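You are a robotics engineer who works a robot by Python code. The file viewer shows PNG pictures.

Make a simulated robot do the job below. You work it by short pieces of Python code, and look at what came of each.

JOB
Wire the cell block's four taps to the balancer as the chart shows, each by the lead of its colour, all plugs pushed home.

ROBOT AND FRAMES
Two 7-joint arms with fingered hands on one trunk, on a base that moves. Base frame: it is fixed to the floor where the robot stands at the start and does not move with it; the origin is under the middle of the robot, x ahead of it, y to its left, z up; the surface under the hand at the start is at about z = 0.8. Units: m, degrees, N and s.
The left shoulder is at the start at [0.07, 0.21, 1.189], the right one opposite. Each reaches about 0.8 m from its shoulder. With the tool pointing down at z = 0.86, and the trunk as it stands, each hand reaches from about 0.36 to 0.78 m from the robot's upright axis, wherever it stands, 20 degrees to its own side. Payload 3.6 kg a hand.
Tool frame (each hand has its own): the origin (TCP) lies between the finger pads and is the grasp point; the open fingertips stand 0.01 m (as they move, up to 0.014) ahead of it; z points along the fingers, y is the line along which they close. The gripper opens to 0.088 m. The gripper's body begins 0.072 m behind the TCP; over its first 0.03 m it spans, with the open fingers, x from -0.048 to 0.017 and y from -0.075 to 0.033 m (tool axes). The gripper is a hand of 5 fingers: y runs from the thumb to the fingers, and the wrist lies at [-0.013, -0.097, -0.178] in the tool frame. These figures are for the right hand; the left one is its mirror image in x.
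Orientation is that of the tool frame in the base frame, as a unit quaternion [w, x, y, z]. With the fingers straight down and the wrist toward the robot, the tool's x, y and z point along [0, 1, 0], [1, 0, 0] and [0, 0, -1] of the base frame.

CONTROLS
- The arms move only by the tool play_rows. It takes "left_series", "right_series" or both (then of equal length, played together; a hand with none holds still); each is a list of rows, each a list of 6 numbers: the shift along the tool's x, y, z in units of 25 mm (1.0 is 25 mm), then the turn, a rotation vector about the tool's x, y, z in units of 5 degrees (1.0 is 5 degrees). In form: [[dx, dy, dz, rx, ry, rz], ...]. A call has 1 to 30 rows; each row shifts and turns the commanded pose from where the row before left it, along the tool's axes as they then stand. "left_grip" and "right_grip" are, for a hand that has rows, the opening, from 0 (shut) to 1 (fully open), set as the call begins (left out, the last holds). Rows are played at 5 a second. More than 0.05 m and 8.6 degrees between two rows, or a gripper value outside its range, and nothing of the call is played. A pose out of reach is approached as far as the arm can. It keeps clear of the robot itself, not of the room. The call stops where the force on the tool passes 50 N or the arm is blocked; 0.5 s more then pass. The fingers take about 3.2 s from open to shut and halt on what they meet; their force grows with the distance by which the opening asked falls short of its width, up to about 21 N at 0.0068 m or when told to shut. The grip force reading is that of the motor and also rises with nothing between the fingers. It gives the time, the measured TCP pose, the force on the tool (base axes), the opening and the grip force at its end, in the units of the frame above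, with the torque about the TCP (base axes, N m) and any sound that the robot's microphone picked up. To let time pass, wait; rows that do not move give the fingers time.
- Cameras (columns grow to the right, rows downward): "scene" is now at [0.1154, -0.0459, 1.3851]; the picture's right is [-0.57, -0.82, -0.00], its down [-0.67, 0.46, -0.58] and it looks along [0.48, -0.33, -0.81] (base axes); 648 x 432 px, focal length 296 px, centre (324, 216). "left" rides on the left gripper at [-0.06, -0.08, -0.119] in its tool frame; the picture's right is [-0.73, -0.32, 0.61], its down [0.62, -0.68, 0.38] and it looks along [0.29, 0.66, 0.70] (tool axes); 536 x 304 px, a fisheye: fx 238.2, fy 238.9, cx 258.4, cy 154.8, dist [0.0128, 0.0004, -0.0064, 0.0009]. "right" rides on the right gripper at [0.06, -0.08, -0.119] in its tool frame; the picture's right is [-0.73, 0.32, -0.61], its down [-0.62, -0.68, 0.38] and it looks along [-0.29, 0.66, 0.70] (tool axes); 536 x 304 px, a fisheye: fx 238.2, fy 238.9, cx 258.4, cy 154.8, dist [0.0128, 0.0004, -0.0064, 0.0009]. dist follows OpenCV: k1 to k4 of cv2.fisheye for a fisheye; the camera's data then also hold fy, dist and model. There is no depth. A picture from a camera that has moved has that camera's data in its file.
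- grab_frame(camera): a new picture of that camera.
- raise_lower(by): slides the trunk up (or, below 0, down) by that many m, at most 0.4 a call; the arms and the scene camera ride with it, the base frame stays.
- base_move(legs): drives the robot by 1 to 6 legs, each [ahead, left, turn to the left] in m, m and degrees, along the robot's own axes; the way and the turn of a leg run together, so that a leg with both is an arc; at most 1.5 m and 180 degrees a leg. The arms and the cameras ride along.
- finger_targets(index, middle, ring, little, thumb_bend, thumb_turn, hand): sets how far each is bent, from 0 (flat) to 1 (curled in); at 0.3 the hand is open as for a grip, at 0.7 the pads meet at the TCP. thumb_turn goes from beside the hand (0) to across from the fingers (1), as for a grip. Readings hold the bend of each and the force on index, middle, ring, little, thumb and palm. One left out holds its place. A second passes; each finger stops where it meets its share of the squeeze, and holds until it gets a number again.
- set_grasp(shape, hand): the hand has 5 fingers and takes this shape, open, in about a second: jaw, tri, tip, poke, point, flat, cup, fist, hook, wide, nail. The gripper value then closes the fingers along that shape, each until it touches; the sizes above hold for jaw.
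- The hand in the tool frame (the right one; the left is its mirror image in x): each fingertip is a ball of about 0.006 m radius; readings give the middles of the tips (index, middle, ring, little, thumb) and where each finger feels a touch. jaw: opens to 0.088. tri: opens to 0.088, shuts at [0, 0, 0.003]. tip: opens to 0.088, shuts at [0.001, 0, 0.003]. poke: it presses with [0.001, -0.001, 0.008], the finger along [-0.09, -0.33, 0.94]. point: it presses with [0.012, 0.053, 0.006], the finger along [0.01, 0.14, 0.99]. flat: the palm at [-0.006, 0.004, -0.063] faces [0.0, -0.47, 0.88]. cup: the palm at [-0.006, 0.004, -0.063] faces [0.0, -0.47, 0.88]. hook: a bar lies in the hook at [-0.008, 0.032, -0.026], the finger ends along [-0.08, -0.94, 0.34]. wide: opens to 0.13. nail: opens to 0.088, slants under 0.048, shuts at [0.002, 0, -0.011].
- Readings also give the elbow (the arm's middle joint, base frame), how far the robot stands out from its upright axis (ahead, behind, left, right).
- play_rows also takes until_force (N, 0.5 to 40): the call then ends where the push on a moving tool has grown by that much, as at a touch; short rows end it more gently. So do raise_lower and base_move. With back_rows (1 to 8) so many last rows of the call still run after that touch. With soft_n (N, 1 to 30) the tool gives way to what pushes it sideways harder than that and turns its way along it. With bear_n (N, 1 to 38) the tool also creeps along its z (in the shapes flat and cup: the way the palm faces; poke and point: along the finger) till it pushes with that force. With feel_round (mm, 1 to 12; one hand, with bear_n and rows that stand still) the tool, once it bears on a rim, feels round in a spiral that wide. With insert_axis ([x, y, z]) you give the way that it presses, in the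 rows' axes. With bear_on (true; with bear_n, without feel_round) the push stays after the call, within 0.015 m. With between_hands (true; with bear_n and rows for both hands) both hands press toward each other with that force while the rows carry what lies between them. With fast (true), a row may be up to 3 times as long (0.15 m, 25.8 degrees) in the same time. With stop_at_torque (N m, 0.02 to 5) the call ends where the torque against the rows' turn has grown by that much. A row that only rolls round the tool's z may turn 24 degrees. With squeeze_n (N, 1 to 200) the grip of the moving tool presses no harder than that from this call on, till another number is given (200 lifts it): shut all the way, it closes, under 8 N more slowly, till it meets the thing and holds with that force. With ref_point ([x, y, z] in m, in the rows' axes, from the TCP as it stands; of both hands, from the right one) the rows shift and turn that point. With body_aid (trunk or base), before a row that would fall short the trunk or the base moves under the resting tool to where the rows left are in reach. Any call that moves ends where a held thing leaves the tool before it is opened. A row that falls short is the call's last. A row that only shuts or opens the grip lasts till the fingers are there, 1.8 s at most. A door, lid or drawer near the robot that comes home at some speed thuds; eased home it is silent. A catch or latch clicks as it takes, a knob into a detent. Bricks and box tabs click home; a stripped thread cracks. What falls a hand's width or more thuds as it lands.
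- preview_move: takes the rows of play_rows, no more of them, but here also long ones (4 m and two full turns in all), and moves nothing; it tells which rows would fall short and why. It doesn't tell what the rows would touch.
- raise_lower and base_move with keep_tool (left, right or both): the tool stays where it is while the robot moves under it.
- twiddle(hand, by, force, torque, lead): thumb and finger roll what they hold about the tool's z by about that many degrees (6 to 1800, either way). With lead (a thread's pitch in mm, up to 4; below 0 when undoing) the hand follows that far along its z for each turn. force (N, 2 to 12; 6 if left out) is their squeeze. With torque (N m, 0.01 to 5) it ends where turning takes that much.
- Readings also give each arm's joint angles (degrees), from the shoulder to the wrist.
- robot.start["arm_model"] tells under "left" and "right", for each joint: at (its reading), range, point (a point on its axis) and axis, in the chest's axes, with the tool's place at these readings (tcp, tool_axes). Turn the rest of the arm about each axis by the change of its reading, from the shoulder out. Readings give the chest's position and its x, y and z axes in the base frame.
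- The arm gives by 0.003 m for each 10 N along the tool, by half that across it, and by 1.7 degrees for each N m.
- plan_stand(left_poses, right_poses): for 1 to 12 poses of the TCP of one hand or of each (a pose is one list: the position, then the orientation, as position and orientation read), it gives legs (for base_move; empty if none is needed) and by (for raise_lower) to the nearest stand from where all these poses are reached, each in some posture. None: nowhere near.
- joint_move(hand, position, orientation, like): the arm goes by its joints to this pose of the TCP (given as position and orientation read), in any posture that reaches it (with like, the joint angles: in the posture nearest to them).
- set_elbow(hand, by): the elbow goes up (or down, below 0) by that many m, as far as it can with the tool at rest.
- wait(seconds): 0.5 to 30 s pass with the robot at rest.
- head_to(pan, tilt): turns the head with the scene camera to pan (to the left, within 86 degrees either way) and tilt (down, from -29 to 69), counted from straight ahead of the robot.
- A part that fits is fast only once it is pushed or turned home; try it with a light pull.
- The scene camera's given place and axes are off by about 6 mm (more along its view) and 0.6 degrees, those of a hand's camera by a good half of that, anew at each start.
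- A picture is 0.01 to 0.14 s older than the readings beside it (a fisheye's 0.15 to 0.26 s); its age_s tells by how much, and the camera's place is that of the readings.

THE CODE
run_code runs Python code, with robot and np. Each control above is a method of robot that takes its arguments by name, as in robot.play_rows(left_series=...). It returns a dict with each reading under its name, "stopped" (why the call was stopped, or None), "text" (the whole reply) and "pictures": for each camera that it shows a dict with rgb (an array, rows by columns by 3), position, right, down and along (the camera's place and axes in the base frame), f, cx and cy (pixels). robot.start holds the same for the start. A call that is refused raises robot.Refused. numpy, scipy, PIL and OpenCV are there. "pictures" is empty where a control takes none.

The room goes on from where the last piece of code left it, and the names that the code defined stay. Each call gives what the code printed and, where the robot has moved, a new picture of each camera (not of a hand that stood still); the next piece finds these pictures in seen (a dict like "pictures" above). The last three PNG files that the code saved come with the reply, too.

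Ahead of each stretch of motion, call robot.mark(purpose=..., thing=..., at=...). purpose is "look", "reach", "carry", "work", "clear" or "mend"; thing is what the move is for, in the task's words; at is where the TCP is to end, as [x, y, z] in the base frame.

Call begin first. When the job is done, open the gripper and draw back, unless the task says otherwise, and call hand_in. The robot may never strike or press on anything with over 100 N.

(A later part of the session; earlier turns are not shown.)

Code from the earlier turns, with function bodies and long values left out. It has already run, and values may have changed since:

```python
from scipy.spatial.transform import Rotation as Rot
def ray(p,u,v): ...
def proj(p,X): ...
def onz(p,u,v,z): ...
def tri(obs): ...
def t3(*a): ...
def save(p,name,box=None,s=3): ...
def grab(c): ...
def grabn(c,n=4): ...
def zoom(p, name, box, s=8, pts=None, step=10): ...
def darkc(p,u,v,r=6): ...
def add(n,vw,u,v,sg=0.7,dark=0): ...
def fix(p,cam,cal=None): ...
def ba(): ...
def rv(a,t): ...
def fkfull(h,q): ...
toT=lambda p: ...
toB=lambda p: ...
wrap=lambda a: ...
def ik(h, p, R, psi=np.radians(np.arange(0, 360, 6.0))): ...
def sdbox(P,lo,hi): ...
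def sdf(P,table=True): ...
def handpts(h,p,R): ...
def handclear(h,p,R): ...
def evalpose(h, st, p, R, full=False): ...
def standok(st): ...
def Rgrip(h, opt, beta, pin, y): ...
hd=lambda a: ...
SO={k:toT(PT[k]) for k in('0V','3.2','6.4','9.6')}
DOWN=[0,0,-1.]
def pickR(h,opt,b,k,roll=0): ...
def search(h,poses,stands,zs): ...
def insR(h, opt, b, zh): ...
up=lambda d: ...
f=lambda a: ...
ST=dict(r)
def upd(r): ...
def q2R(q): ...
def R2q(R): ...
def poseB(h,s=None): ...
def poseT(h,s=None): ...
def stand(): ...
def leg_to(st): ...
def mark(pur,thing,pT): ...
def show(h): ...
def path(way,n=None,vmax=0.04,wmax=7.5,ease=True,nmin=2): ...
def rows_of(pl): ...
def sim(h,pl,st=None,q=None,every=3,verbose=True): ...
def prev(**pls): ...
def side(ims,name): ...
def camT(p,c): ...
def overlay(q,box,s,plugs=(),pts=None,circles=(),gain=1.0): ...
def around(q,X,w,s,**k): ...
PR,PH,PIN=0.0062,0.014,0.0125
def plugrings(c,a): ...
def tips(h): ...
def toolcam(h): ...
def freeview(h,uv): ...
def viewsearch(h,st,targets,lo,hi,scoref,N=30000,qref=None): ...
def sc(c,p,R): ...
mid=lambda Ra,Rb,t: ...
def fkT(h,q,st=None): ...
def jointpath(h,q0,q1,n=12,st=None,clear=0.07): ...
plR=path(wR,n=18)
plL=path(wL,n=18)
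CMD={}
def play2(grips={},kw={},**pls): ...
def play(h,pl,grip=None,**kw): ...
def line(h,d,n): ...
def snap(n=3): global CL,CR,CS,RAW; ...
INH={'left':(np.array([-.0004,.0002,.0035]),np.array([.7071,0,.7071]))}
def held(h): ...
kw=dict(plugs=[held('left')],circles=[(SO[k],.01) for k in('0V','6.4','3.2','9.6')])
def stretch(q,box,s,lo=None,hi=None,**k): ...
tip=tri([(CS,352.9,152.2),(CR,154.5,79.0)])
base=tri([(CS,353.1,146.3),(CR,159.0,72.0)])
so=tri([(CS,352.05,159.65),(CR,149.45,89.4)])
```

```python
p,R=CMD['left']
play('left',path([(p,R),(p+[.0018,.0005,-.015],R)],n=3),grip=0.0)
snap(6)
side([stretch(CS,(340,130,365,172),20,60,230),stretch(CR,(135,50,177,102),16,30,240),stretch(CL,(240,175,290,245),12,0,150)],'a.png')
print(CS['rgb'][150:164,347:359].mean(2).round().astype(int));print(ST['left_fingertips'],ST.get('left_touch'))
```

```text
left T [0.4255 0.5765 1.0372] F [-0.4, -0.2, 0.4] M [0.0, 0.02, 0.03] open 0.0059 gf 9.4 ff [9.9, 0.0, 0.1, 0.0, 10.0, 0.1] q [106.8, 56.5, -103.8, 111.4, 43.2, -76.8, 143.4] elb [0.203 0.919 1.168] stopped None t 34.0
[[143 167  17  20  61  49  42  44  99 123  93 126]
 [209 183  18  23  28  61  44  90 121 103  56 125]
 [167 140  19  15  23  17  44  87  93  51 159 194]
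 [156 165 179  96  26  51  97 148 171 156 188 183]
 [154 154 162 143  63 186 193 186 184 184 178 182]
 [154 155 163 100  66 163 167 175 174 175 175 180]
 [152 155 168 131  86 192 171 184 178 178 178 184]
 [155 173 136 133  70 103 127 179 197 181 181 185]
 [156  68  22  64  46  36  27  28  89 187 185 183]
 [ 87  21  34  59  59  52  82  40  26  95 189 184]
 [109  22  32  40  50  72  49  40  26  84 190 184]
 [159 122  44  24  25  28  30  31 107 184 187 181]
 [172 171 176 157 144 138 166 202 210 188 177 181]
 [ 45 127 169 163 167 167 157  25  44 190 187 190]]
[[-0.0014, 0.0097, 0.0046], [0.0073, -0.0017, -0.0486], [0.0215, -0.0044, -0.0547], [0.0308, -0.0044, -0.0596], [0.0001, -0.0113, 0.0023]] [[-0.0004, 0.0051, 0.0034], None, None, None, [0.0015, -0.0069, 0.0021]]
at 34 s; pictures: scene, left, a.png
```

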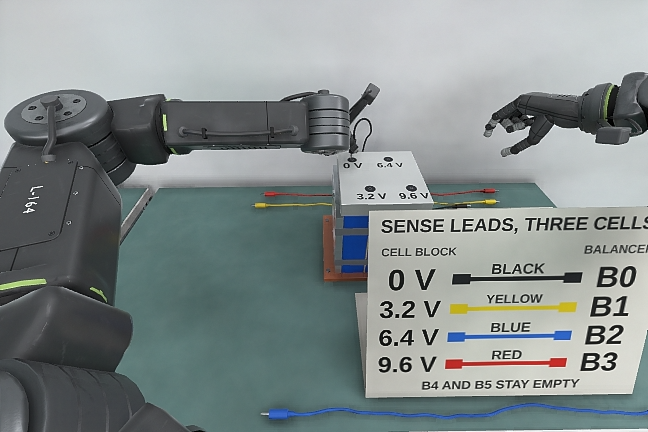

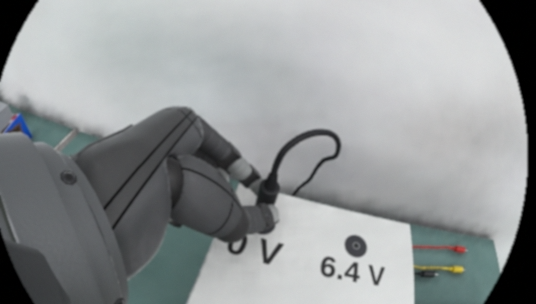

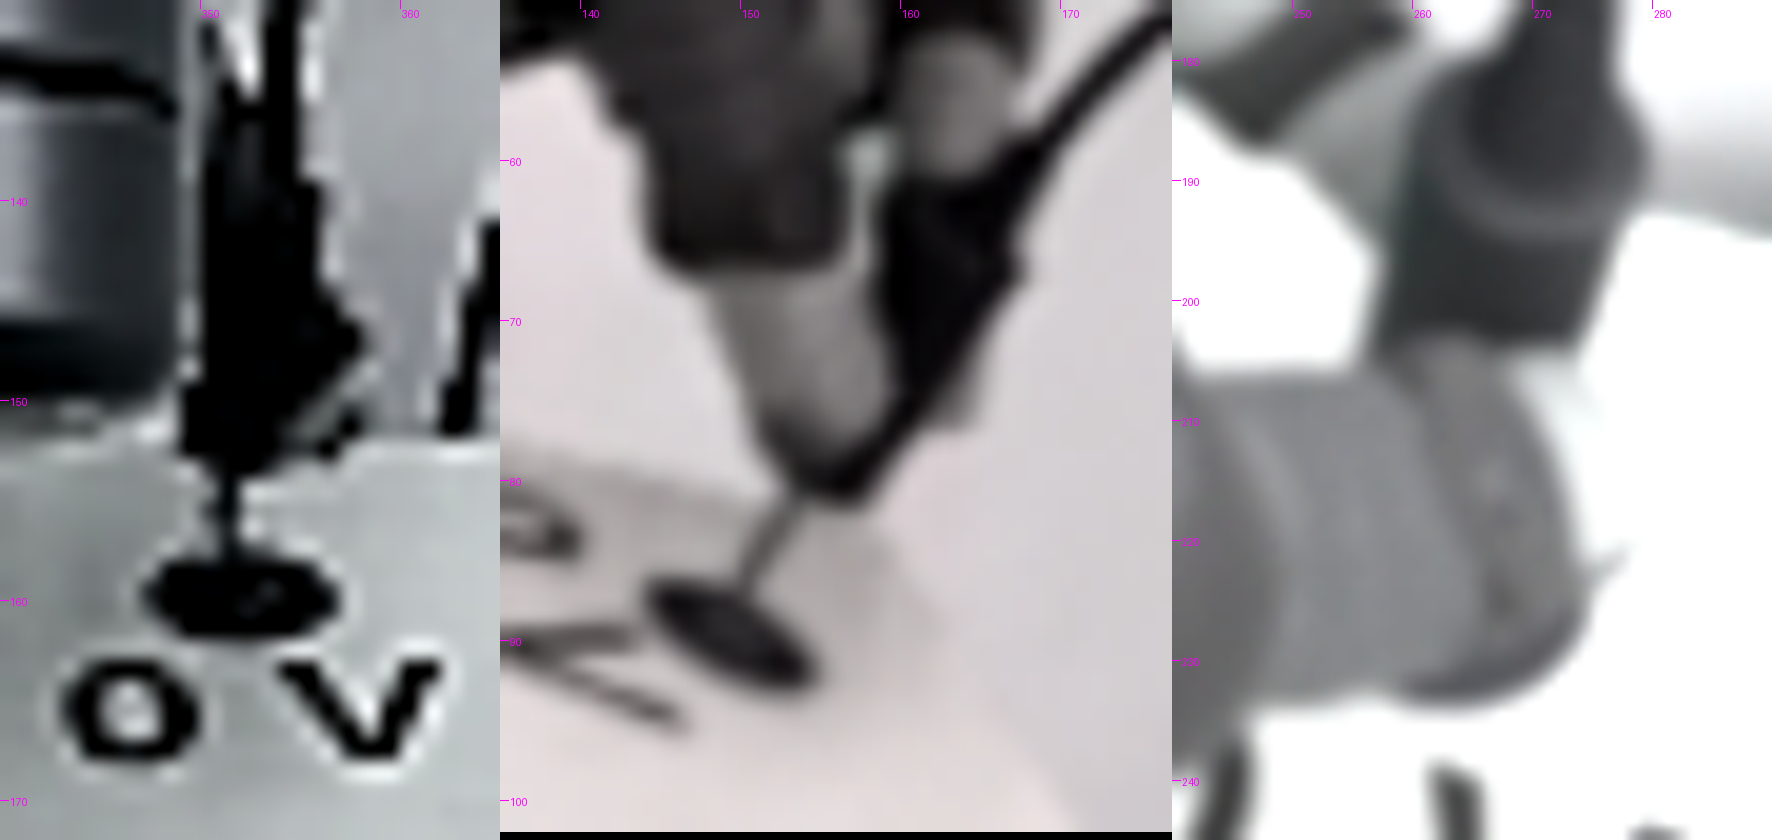

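```python
def axis2(q1,a1,b1,q2,a2,b2):
    n=[];d=[]
    for q,a,b in((q1,a1,b1),(q2,a2,b2)):
        o,r1=ray(q,*a);_,r2=ray(q,*b);m=np.cross(r1,r2);m/=np.linalg.norm(m);n.append(m);d.append(m@o)
    ax=np.cross(*n);ax/=np.linalg.norm(ax);ax*=-np.sign(ax[2])
    return ax,(lambda z:np.linalg.solve(np.vstack(n+[[0,0,1]]),d+[z]))
ax,at=axis2(CS,(351.35,156),(354.0,135),CR,(149.9,87),(168.9,58.0))
print(ax,at(1.009)-so[0],at(1.022)-so[0],at(1.036)-so[0],at(1.05)-so[0])
print(tri([(CS,351.7,152.6),(CR,153.9,80.0)]),tri([(CR,164.2,64.6),(CL,270.3,187.5)]))
print(CR['rgb'][78:92,145:160].mean(2).round().astype(int))
```

```text
[ 0.0026  0.0594 -0.9982] [0.0001 0.0022 0.004 ] [0.0001 0.0014 0.017 ] [0.0001 0.0006 0.031 ] [ 0.     -0.0002  0.045 ]
(array([0.4258, 0.5767, 1.0215]), [0.0005, 0.0005]) (array([0.4233, 0.5739, 1.0496]), [0.0017, 0.0017])
[[204 205 206 207 205 183 132  82  63  65  69  62  45  46  89]
 [190 195 200 204 206 200 169 111  63  51  49  40  39  72 136]
 [167 177 182 185 191 199 187 138  80  59  49  40  56 110 173]
 [162 165 165 166 172 175 161 125 101 107  95  86 103 152 194]
 [167 168 166 164 162 154 129 107 120 146 149 150 159 182 200]
 [171 172 171 169 164 140 109 110 140 162 161 165 170 179 192]
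 [175 176 176 173 161 121 103 132 159 168 166 166 168 170 182]
 [157 161 165 162 146 105 119 155 167 170 168 166 167 170 180]
 [ 89  90 100 113 110 101 143 168 171 171 170 169 170 175 182]
 [ 49  46  55  64  72  94 137 162 172 173 172 170 171 176 184]
 [ 62  47  54  64  65  69  95 133 159 172 174 172 173 179 186]
 [ 95  63  56  64  67  66  66  88 129 162 175 176 177 182 188]
 [142 105  75  59  59  63  59  58  89 136 170 179 181 185 189]
 [182 156 123  90  69  60  51  45  58 108 160 180 184 188 191]]
at 34 s; pictures: none, as the robot has not moved
```

```python
def straighten(h,ax,c,target_xy):
    p,R=CMD[h];w=np.cross(ax,DOWN);Rc=Rot.from_rotvec(w/np.linalg.norm(w)*np.arcsin(np.linalg.norm(w))).as_matrix()
    return np.r_[target_xy[:2],c[2]]+Rc@(p-c),Rc@R
p1,R1_=straighten('left',ax,at(1.036),so[0])
mark('work','black plug into 0 V',p1-up(.0165))
pl=path([CMD['left'],(p1-up(.001),R1_)],n=2)+[(p1-up(.001+.002*i),R1_) for i in range(1,10)]
play('left',pl,until_force=5)
snap(4)
side([stretch(CS,(340,130,365,172),20,20,230),stretch(CR,(135,50,177,102),16,30,240),stretch(CL,(240,175,290,245),12,0,150)],'a.png');print(ST['left_fingertips'],ST.get('left_touch'))
```

```text
left T [0.4256 0.5772 1.0311] F [-0.3, 0.9, 1.1] M [0.0, 0.02, 0.02] open 0.006 gf 16.1 ff [15.4, 0.0, 0.1, 0.1, 15.8, 0.1] q [106.1, 57.5, -104.6, 112.1, 41.6, -74.1, 147.0] elb [0.207 0.925 1.165] stopped stopped in row 8 (left hand): the force on the tool changed by as much as was asked; the commanded pose now lies on the row's line, as far along as the tool got t 36.4
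["stopped in row 8 (left hand): the force on the tool changed by as much as was asked; the commanded pose now lies on the row's line, as far along as the tool got"]
[[-0.0014, 0.0097, 0.0046], [0.0073, -0.0017, -0.0486], [0.0215, -0.0044, -0.0547], [0.0308, -0.0044, -0.0596], [-0.0019, -0.0109, 0.0009]] [[-0.0006, 0.0062, 0.0028], None, None, None, [-0.0014, -0.0076, 0.0027]]
at 37 s; pictures: scene, left, a.png
```

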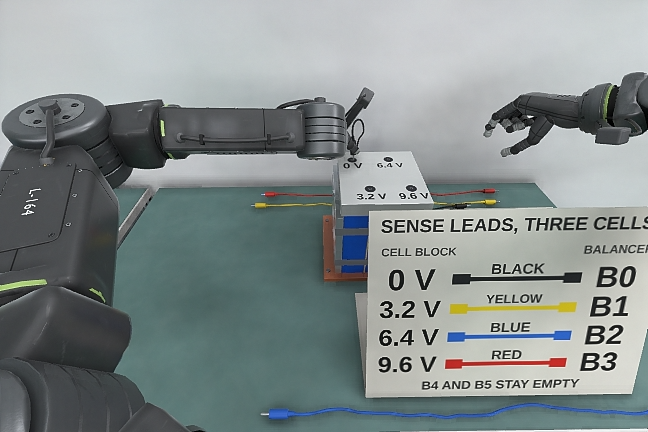

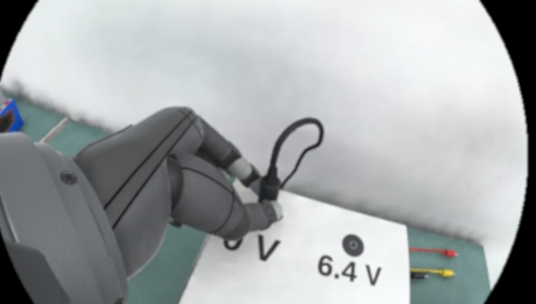

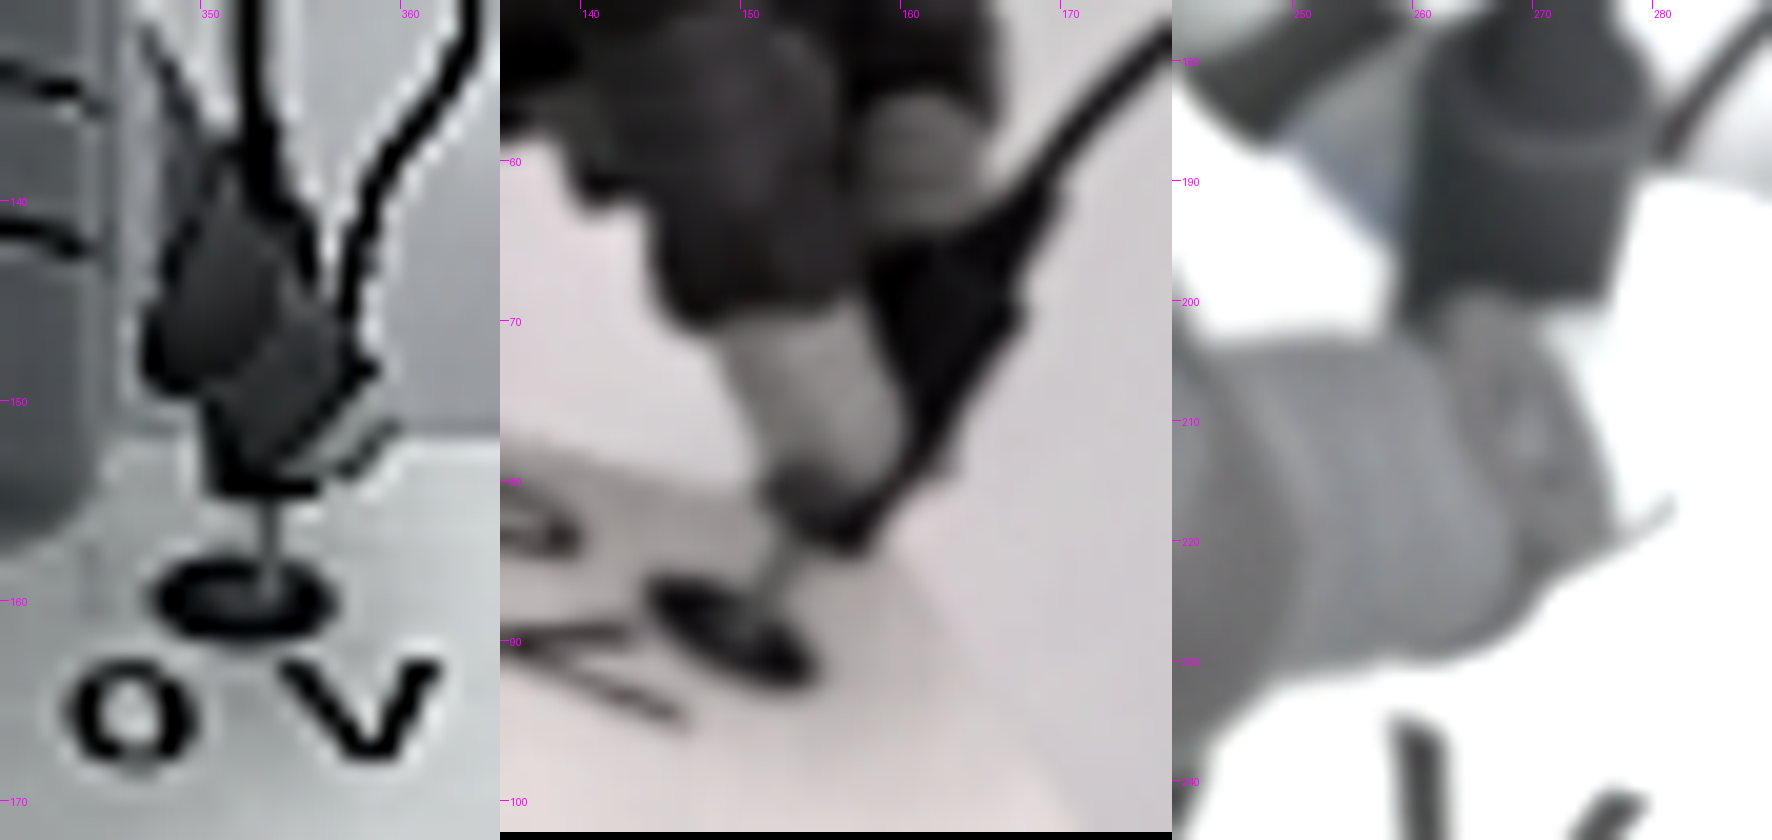

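```python
ax,at=axis2(CS,(353.35,156.5),(352.7,137),CR,(151.4,87),(168.6,61.5))
print(ax,at(1.006)-so[0],at(1.022)-so[0],at(1.033)-so[0],at(1.05)-so[0])
for i in range(2):
    r=upd(robot.wait(seconds=0.5));print(r['left_grip_force'],r['left_mean force'],r['left_fingertips'][0],r['left_fingertips'][4],r['left_position'])
snap(3)
side([stretch(CS,(340,130,365,172),20,20,230),stretch(CR,(135,50,177,102),16,30,240),stretch(CL,(240,175,290,245),12,0,150)],'a.png')
```

```text
[-0.117  -0.0761 -0.9902] [-0.0017 -0.0027  0.001 ] [ 0.0002 -0.0015  0.017 ] [ 0.0015 -0.0006  0.028 ] [0.0035 0.0007 0.045 ]
9.5 [0.18, -0.01, 1.74] [-0.0014, 0.0097, 0.0046] [-0.001, -0.0111, 0.0019] [0.6673, -0.2875, 1.0316]
9.5 [0.12, -0.51, 1.88] [-0.0014, 0.0097, 0.0046] [-0.001, -0.0111, 0.0019] [0.6672, -0.2875, 1.0315]
at 38 s; pictures: scene, a.png
```

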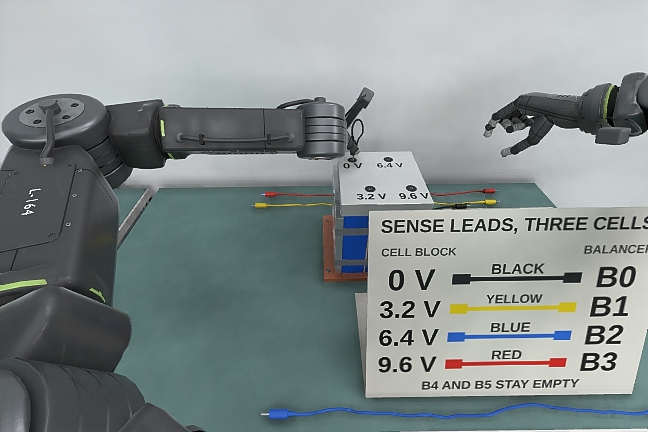

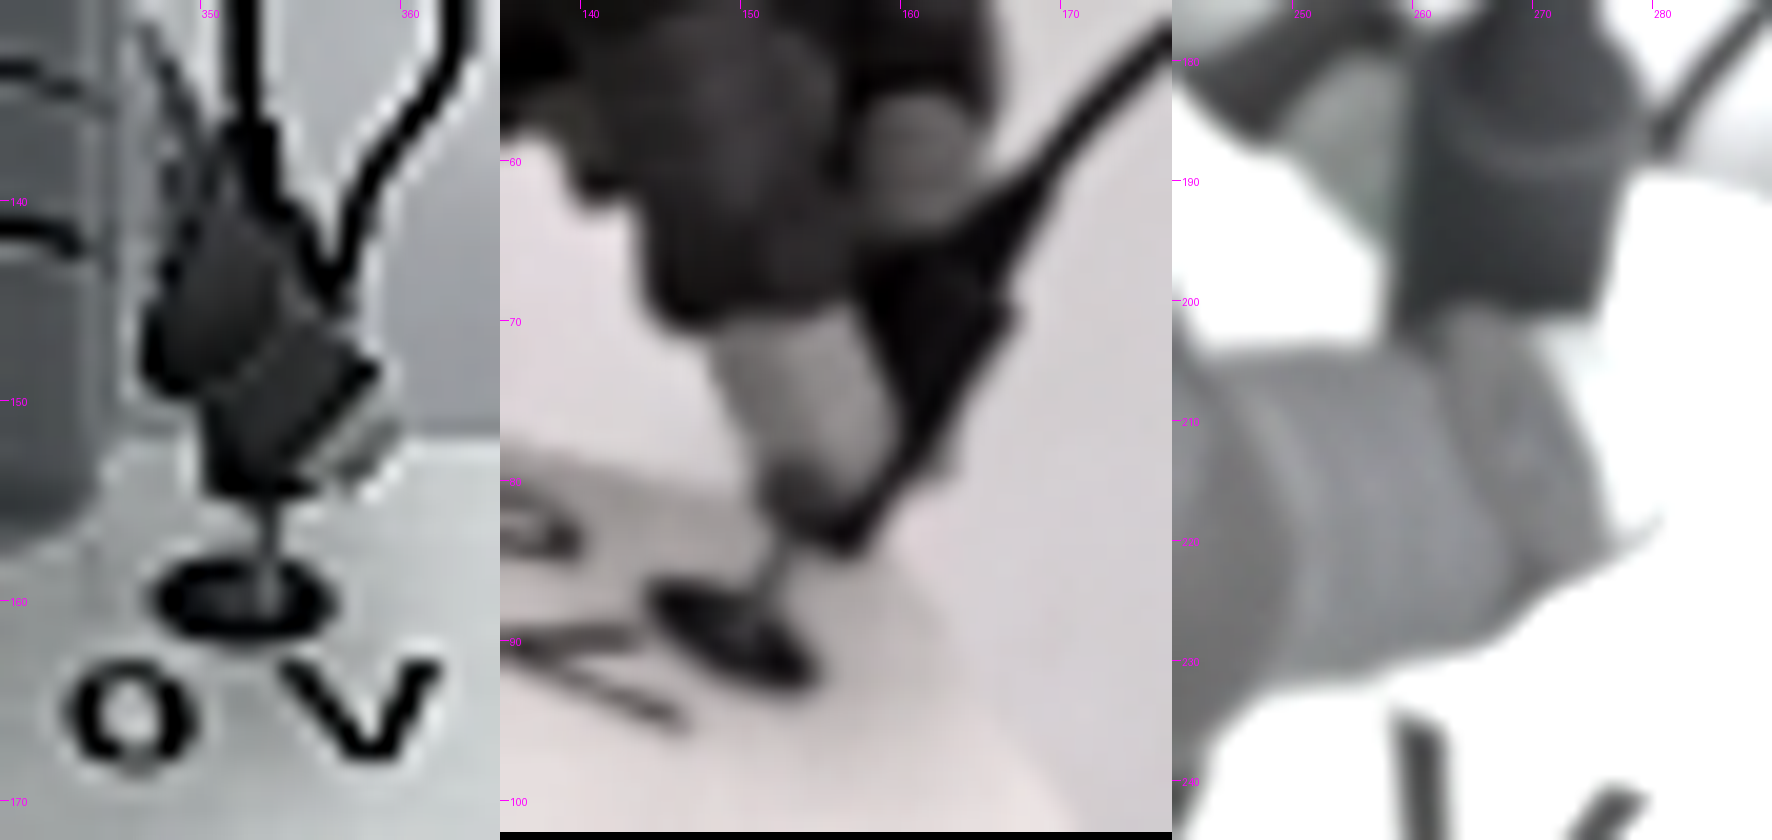

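```python
ax,at=axis2(CS,(353.35,156.5),(352.4,137),CR,(151.4,87),(168.1,61.5))
print(ax,at(1.006)-so[0],at(1.033)-so[0])
p1,R1_=straighten('left',ax,at(1.033),so[0])
mark('mend','black plug into 0 V',p1+up(.002))
p,R=CMD['left']
play('left',[(p,R),(p+up(.0025),R),(p1+up(.0025),R1_),(p1+up(.0025),R1_)])
snap(5)
side([stretch(CS,(340,130,365,172),20,20,230),stretch(CR,(135,50,177,102),16,30,240),stretch(CL,(240,175,290,245),12,0,150)],'a.png');print(ST['left_fingertips'],ST.get('left_touch'))
print(CS['rgb'][150:164,347:359].mean(2).round().astype(int));print(CR['rgb'][78:92,145:160].mean(2).round().astype(int))
```

```text
[-0.1116 -0.0906 -0.9896] [-0.0016 -0.0029  0.001 ] [ 0.0015 -0.0004  0.028 ]
left T [0.424  0.5758 1.0326] F [0.3, 0.6, -0.8] M [-0.02, 0.02, 0.01] open 0.0064 gf 9.6 ff [10.2, 0.0, 0.1, 0.0, 10.1, 0.0] q [105.8, 55.9, -106.3, 114.0, 34.3, -78.6, 146.9] elb [0.209 0.918 1.163] stopped None t 38.7
[[-0.0014, 0.0097, 0.0046], [0.0073, -0.0017, -0.0486], [0.0215, -0.0044, -0.0547], [0.0308, -0.0044, -0.0596], [0.0, -0.0103, 0.0022]] [[-0.0001, 0.0058, 0.0035], None, None, None, [0.0003, -0.0065, 0.0023]]
[[ 36  39  50  56  69  52  25  66  62  64  56  27]
 [ 87  87  87  93 113 103  50  59  63  56  43  93]
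 [ 80  81  82  89 111 102  48  61  56  42  90 153]
 [ 77  78  80  86 114  91  48  51  46 110 141  67]
 [ 78  79  80  87 118  46  32  31  91 119  73 157]
 [ 77  78  79  85 117  64 102 153 178 122 182 190]
 [ 75  76  77  82 127 100 197 186 178 169 177 185]
 [ 55  68 114 115 108  89 168 177 187 162 167 176]
 [ 89  90  96 103 130  54  28  27 110 182 176 182]
 [ 76  78  80  88 118  40  74  39  27 107 177 178]
 [ 75  78  80  85 134  59  55  41  27  77 177 174]
 [ 77  78  81  88 131  23  27  29  56 160 176 172]
 [ 77  78  80  93 129  96 121 159 197 171 163 167]
 [ 76  78  80  94 153 163 147  48  71 175 168 176]]
[[207 208 202 178 137 109 106 111 123 135 137 131 109  68  47]
 [190 196 201 189 143  94  81  90 108 124 130 120  90  55  72]
 [164 173 181 176 139  90  69  74  89 108 114  95  62  55 110]
 [156 158 161 161 144 110  82  69  72  84  84  62  47  85 152]
 [158 159 159 159 155 138 115  80  60  58  51  41  61 124 185]
 [161 162 162 161 160 156 133  86  63  59  51  52  87 147 191]
 [163 165 165 163 162 156 124  86 100 111 102  98 121 154 181]
 [147 151 152 153 155 145 100  91 130 146 143 144 153 164 177]
 [ 83  84  92 111 126 114  83 106 146 160 163 165 165 171 182]
 [ 44  44  51  61  70  71  81 121 156 165 168 169 166 173 182]
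 [ 55  45  52  59  58  59  83 117 149 165 170 170 168 174 184]
 [ 86  57  51  58  60  59  62  82 121 155 170 172 173 179 187]
 [132  96  68  53  53  58  55  55  84 131 164 176 177 183 188]
 [172 146 114  82  62  56  49  43  56 104 155 176 180 184 188]]
at 39 s; pictures: scene, left, a.png
```

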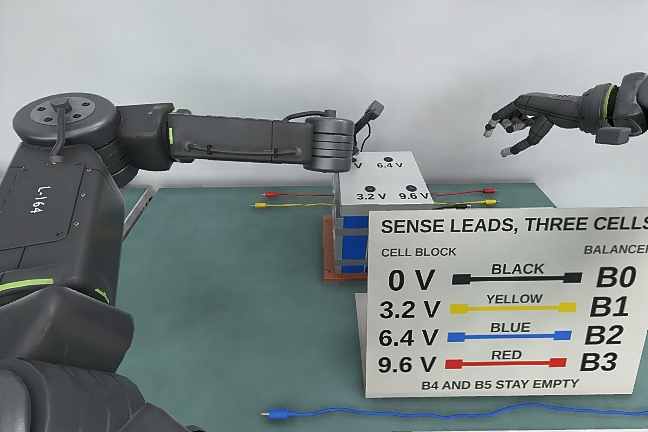

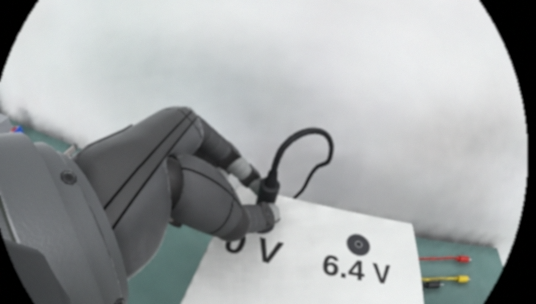

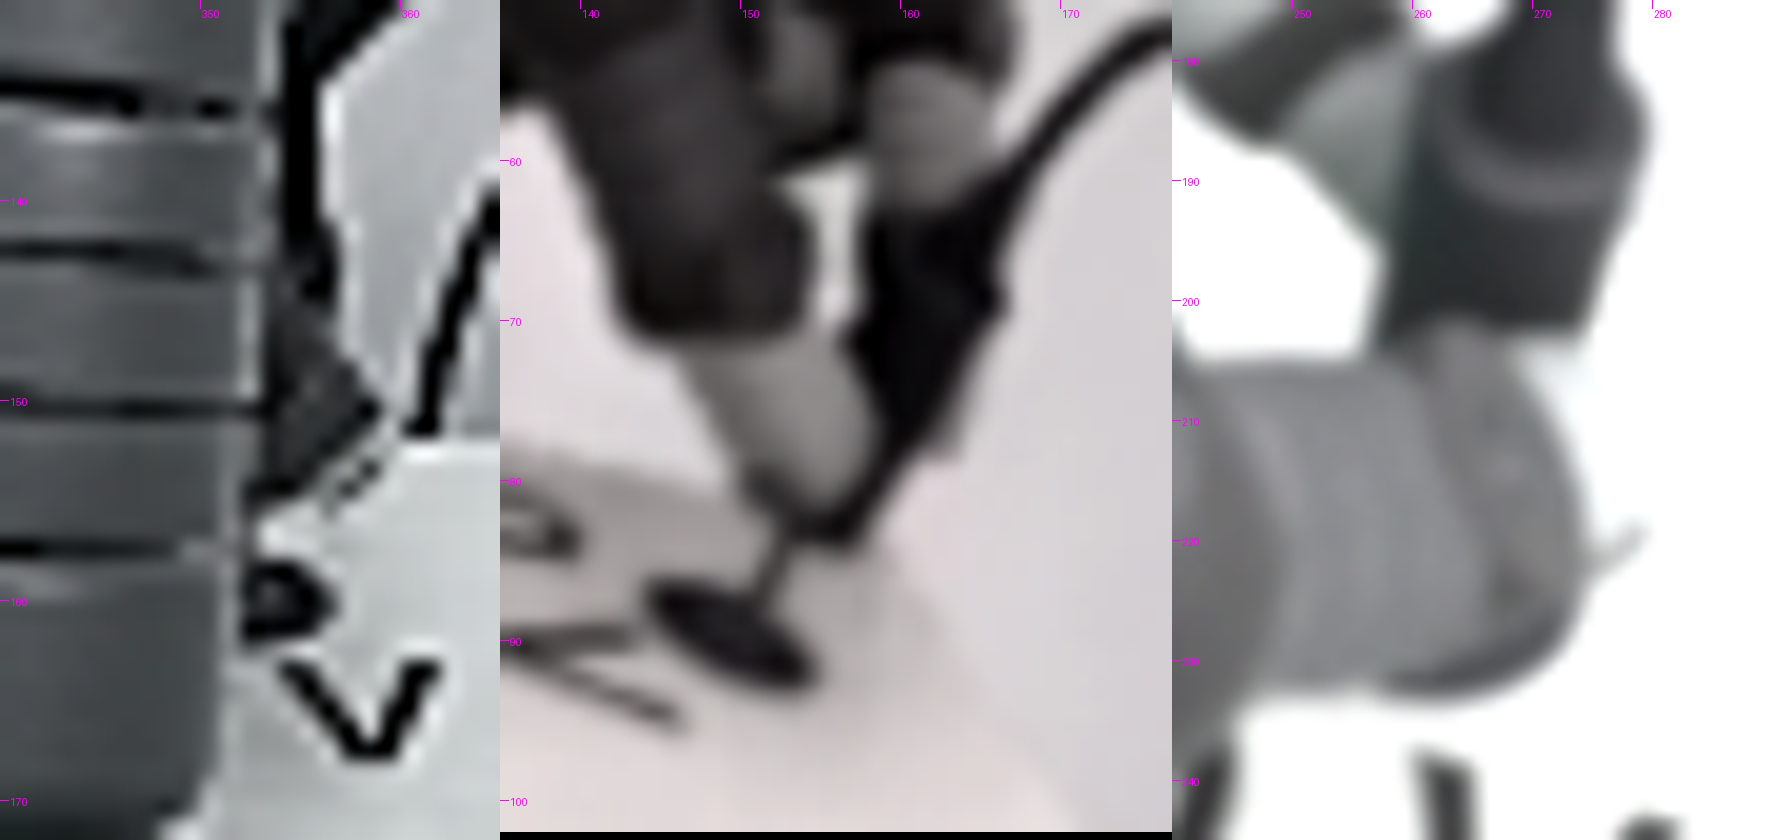

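```python
def bear(h,n,rows=8,**kw):
    p,R=CMD[h]
    return play(h,[(p,R)]*(rows+1),bear_n=n,insert_axis=[float(x) for x in R.T@np.array(DOWN)],**kw)
mark('work','black plug into 0 V',CMD['left'][0]-up(.014))
r=bear('left',3,8);print(r.get('left_mean force'))
snap(4)
side([stretch(CS,(340,130,365,172),20,20,230),stretch(CR,(135,50,177,102),16,30,240),stretch(CL,(240,175,290,245),12,0,150)],'a.png');print(ST['left_fingertips'],ST.get('left_touch'))
```

```text
left T [0.4239 0.5758 1.0278] F [-0.4, 0.1, 2.3] M [0.0, 0.02, 0.01] open 0.005 gf 21.0 ff [18.2, 0.1, 0.0, 0.0, 19.5, 0.0] q [105.2, 55.8, -106.4, 114.0, 33.7, -78.5, 147.5] elb [0.21  0.914 1.164] stopped None t 41.2
[-0.44, -0.04, 1.13]
[[-0.0014, 0.0097, 0.0046], [0.0073, -0.0017, -0.0486], [0.0215, -0.0044, -0.0547], [0.0308, -0.0044, -0.0596], [0.0, -0.0097, 0.0019]] [[-0.0005, 0.006, 0.0039], None, None, None, [0.0009, -0.007, 0.0026]]
at 41 s; pictures: scene, left, a.png
```

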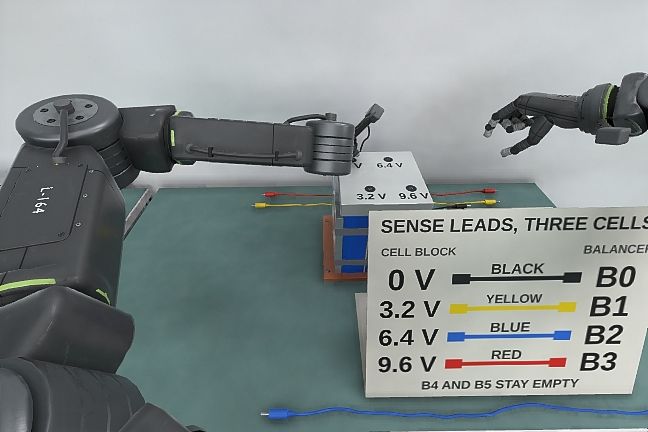

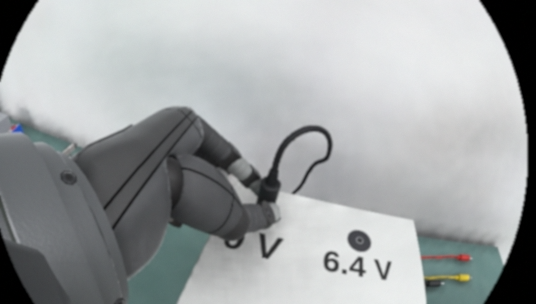

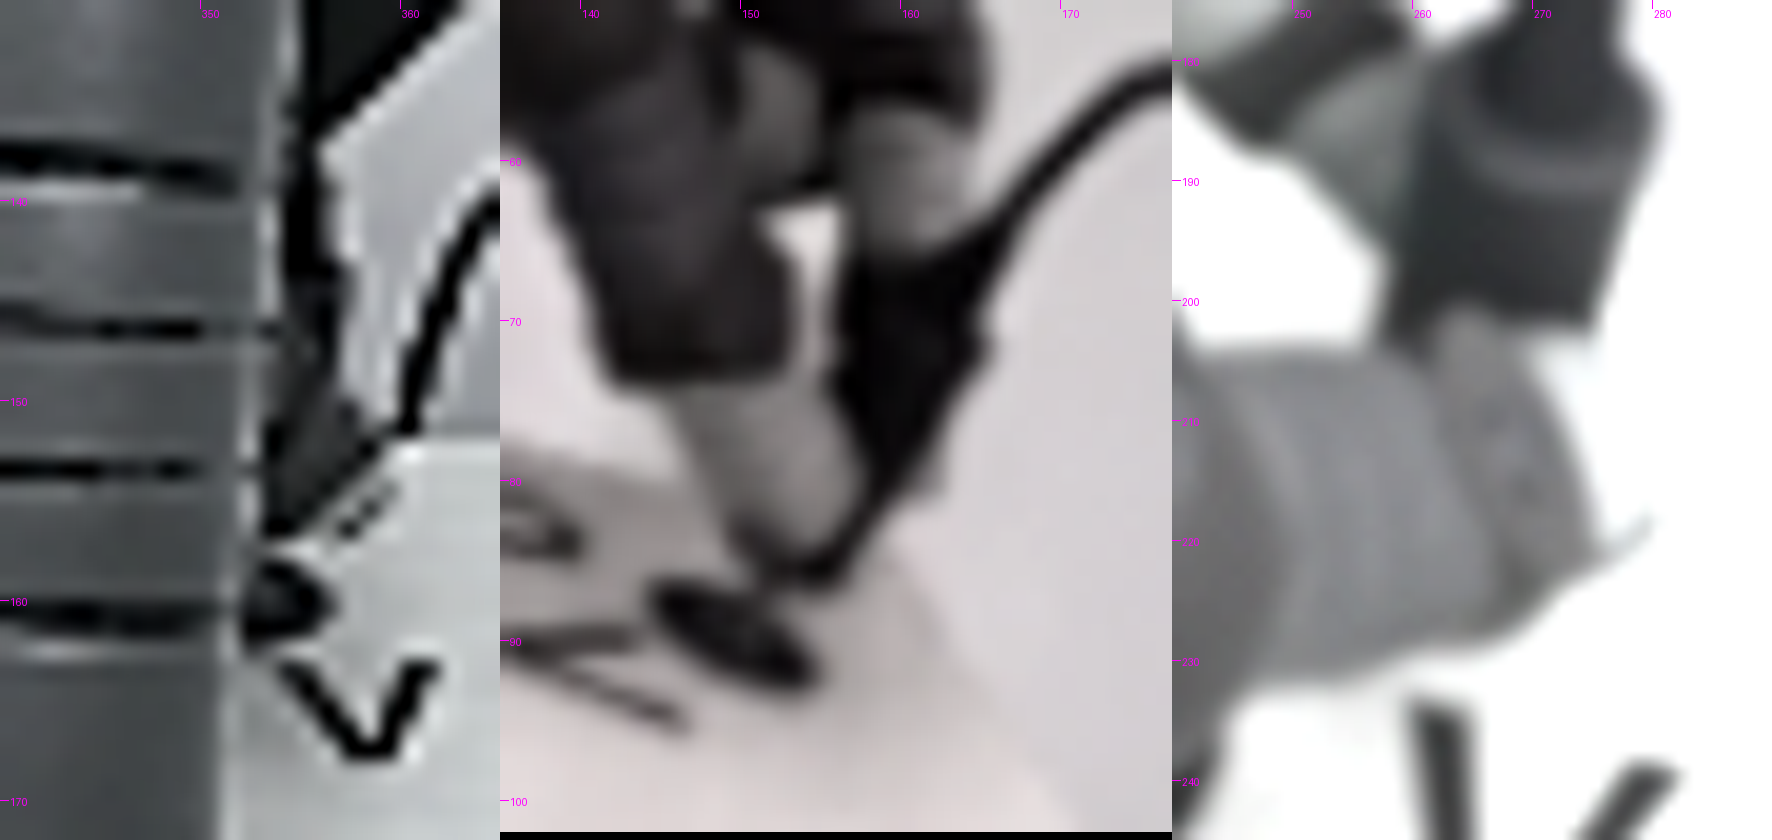

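```python
r=bear('left',12,10);print(r.get('left_mean force'))
snap(4)
side([stretch(CS,(340,130,365,172),20,20,230),stretch(CR,(135,50,177,102),16,30,240),stretch(CR,(135,50,177,102),16,30,240,plugs=[(so[0]+up(PH+.001),DOWN)])],'a.png');print(ST['left_fingertips'],ST.get('left_touch'))
stretch(CL,(240,165,290,235),12,0,150).save('b.png')
```

```text
left T [0.4228 0.5767 1.0216] F [-0.7, 1.1, 9.6] M [-0.02, -0.01, -0.02] open 0.0048 gf 20.6 ff [22.8, 0.0, 0.1, 0.1, 22.3, 0.1] q [104.0, 55.9, -106.5, 114.1, 32.2, -78.3, 148.4] elb [0.208 0.916 1.159] stopped None t 43.5
[-0.53, 0.08, 6.42]
[[-0.0014, 0.0097, 0.0046], [0.0073, -0.0017, -0.0486], [0.0215, -0.0044, -0.0547], [0.0308, -0.0044, -0.0596], [-0.001, -0.0092, 0.002]] [[-0.0011, 0.0066, 0.0035], None, None, None, [-0.001, -0.0054, 0.0021]]
at 44 s; pictures: scene, left, a.png, b.png
```

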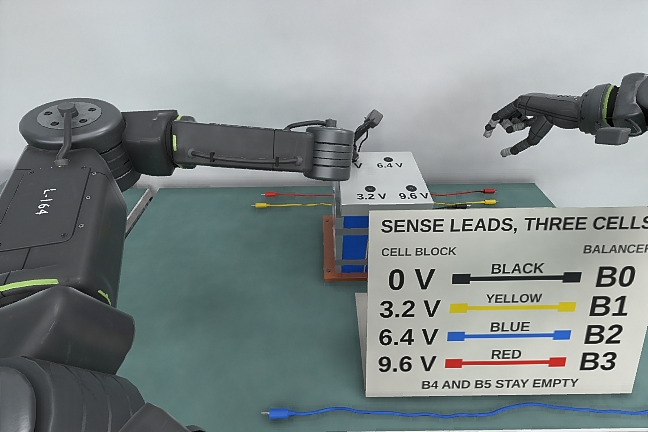

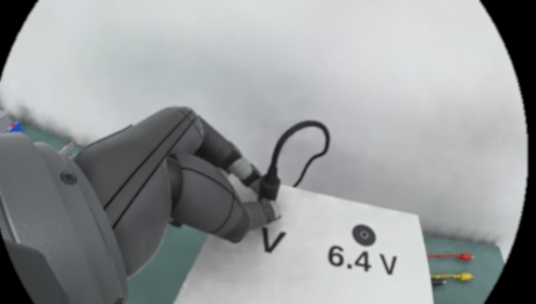

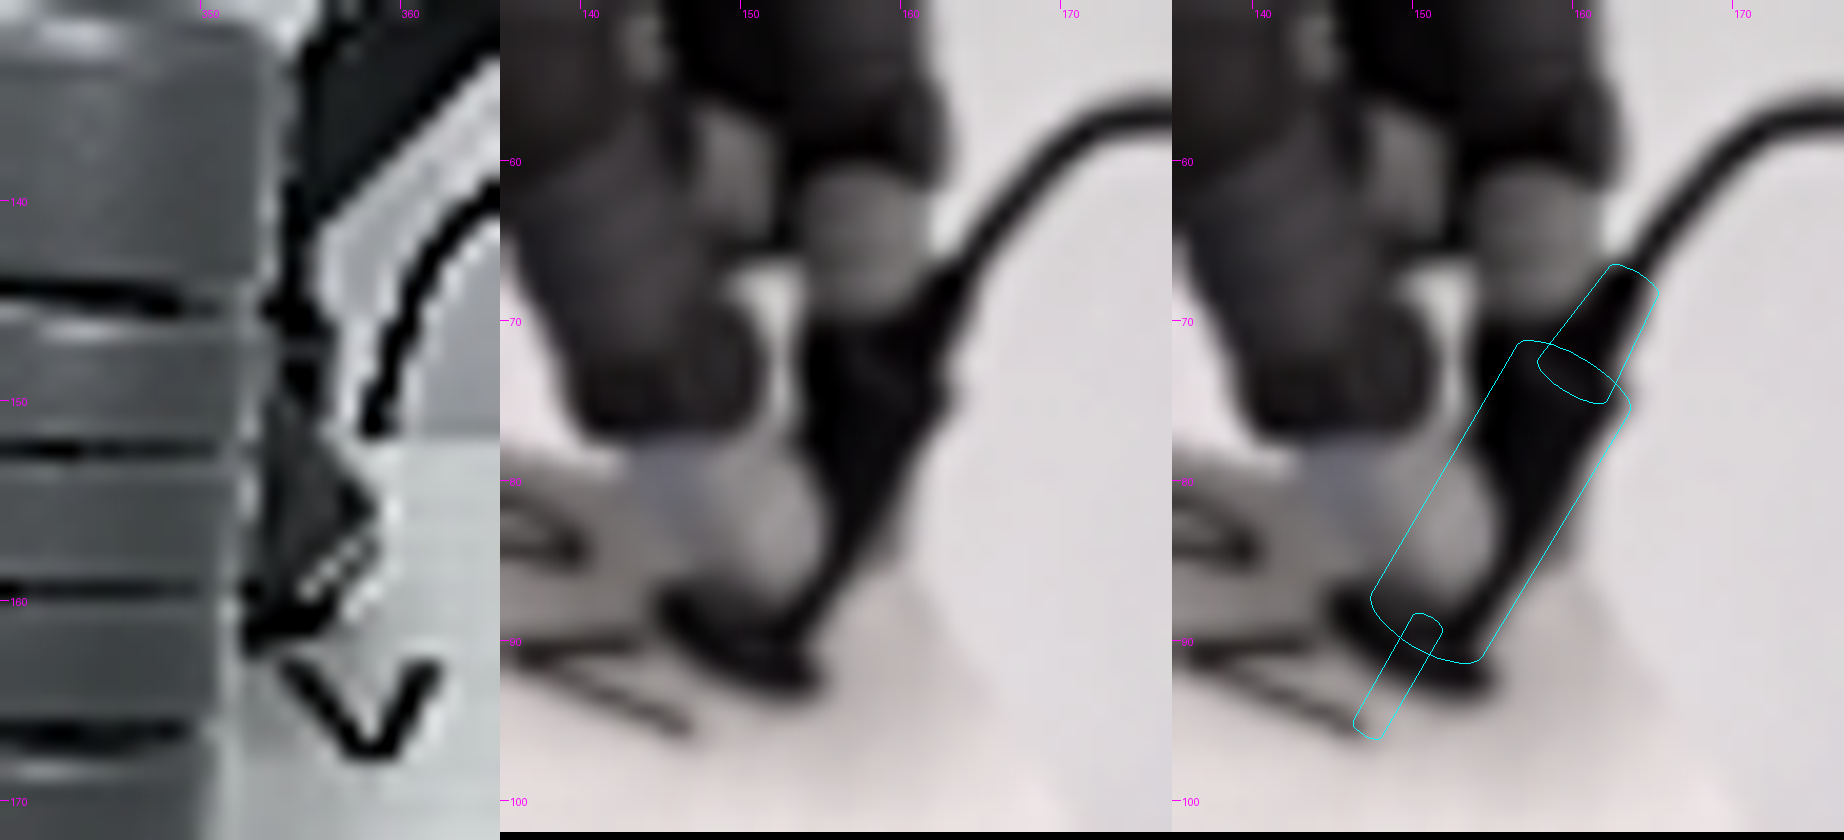

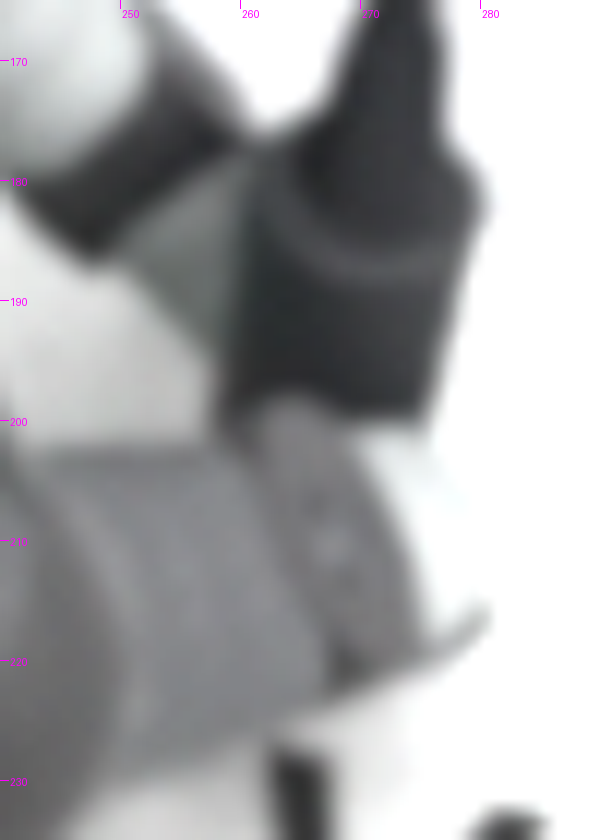

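```python
A_=CR
r=bear('left',18,8);print(r.get('left_mean force'))
snap(4)
side([stretch(A_,(135,55,172,102),16,30,240),stretch(CR,(135,55,172,102),16,30,240),stretch(CL,(240,165,290,227),12,0,150)],'a.png');print(ST['left_fingertips'],ST.get('left_touch'))
```

```text
left T [0.4222 0.5759 1.0171] F [0.4, 1.3, 15.9] M [-0.05, 0.0, 0.04] open 0.0047 gf 20.6 ff [24.1, 0.0, 0.0, 0.1, 23.2, 0.0] q [103.0, 55.9, -106.6, 114.0, 31.0, -77.9, 149.1] elb [0.207 0.917 1.154] stopped None t 45.4
['heard: snap']
[-0.31, 1.57, 12.12]
[[-0.0014, 0.0097, 0.0046], [0.0073, -0.0017, -0.0486], [0.0215, -0.0044, -0.0547], [0.0308, -0.0044, -0.0596], [-0.0017, -0.0105, 0.0026]] [[-0.0015, 0.0068, 0.0039], None, None, None, [-0.0025, -0.0063, 0.0019]]
at 45 s; pictures: scene, left, a.png
```

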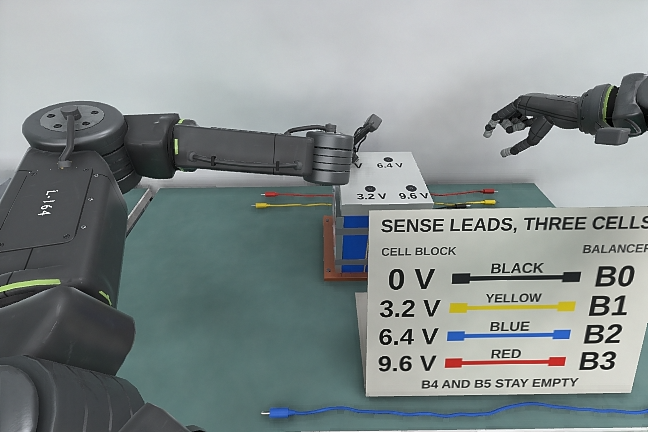

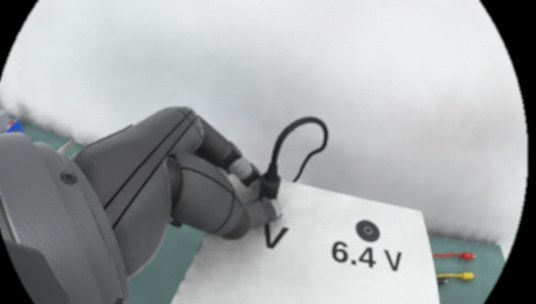

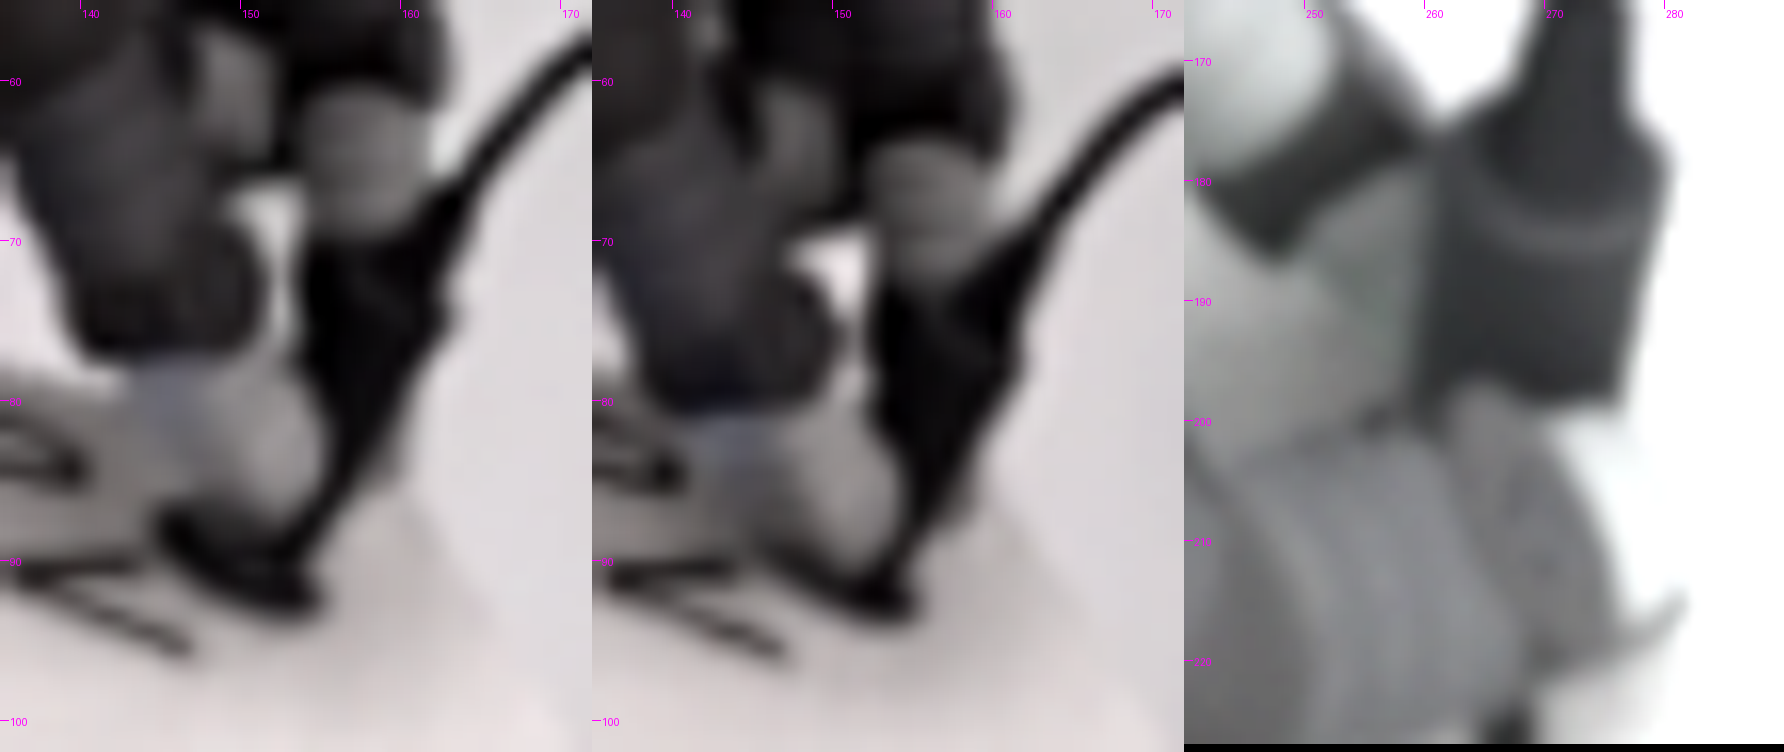

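```python
def tug(h,n=3,rows=8):
    p,R=CMD[h]
    return play(h,[(p,R)]*(rows+1),bear_n=n,insert_axis=[float(x) for x in -R.T@np.array(DOWN)])
A_=CR
mark('work','light pull on black plug in 0 V',CMD['left'][0]+up(.003))
r=tug('left');print(r.get('left_mean force'))
snap(4)
side([stretch(A_,(135,55,172,102),16,30,240),stretch(CR,(135,55,172,102),16,30,240),stretch(CL,(240,165,290,227),12,0,150)],'a.png');print(ST['left_fingertips'],ST.get('left_touch'))
```

```text
left T [0.4244 0.5756 1.022 ] F [-2.3, 0.9, -5.3] M [0.01, 0.11, 0.03] open 0.0041 gf 20.5 ff [19.7, 0.1, 0.0, 0.0, 22.2, 0.1] q [103.4, 56.0, -105.4, 114.1, 32.6, -78.6, 147.7] elb [0.211 0.914 1.159] stopped None t 47.3
[-2.0, 0.96, -1.72]
[[-0.0014, 0.0097, 0.0046], [0.0073, -0.0017, -0.0486], [0.0215, -0.0044, -0.0547], [0.0308, -0.0044, -0.0596], [0.0025, -0.0099, 0.0018]] [[-0.0008, 0.0065, 0.0028], None, None, None, [0.0018, -0.006, 0.0031]]
at 47 s; pictures: scene, left, a.png
```

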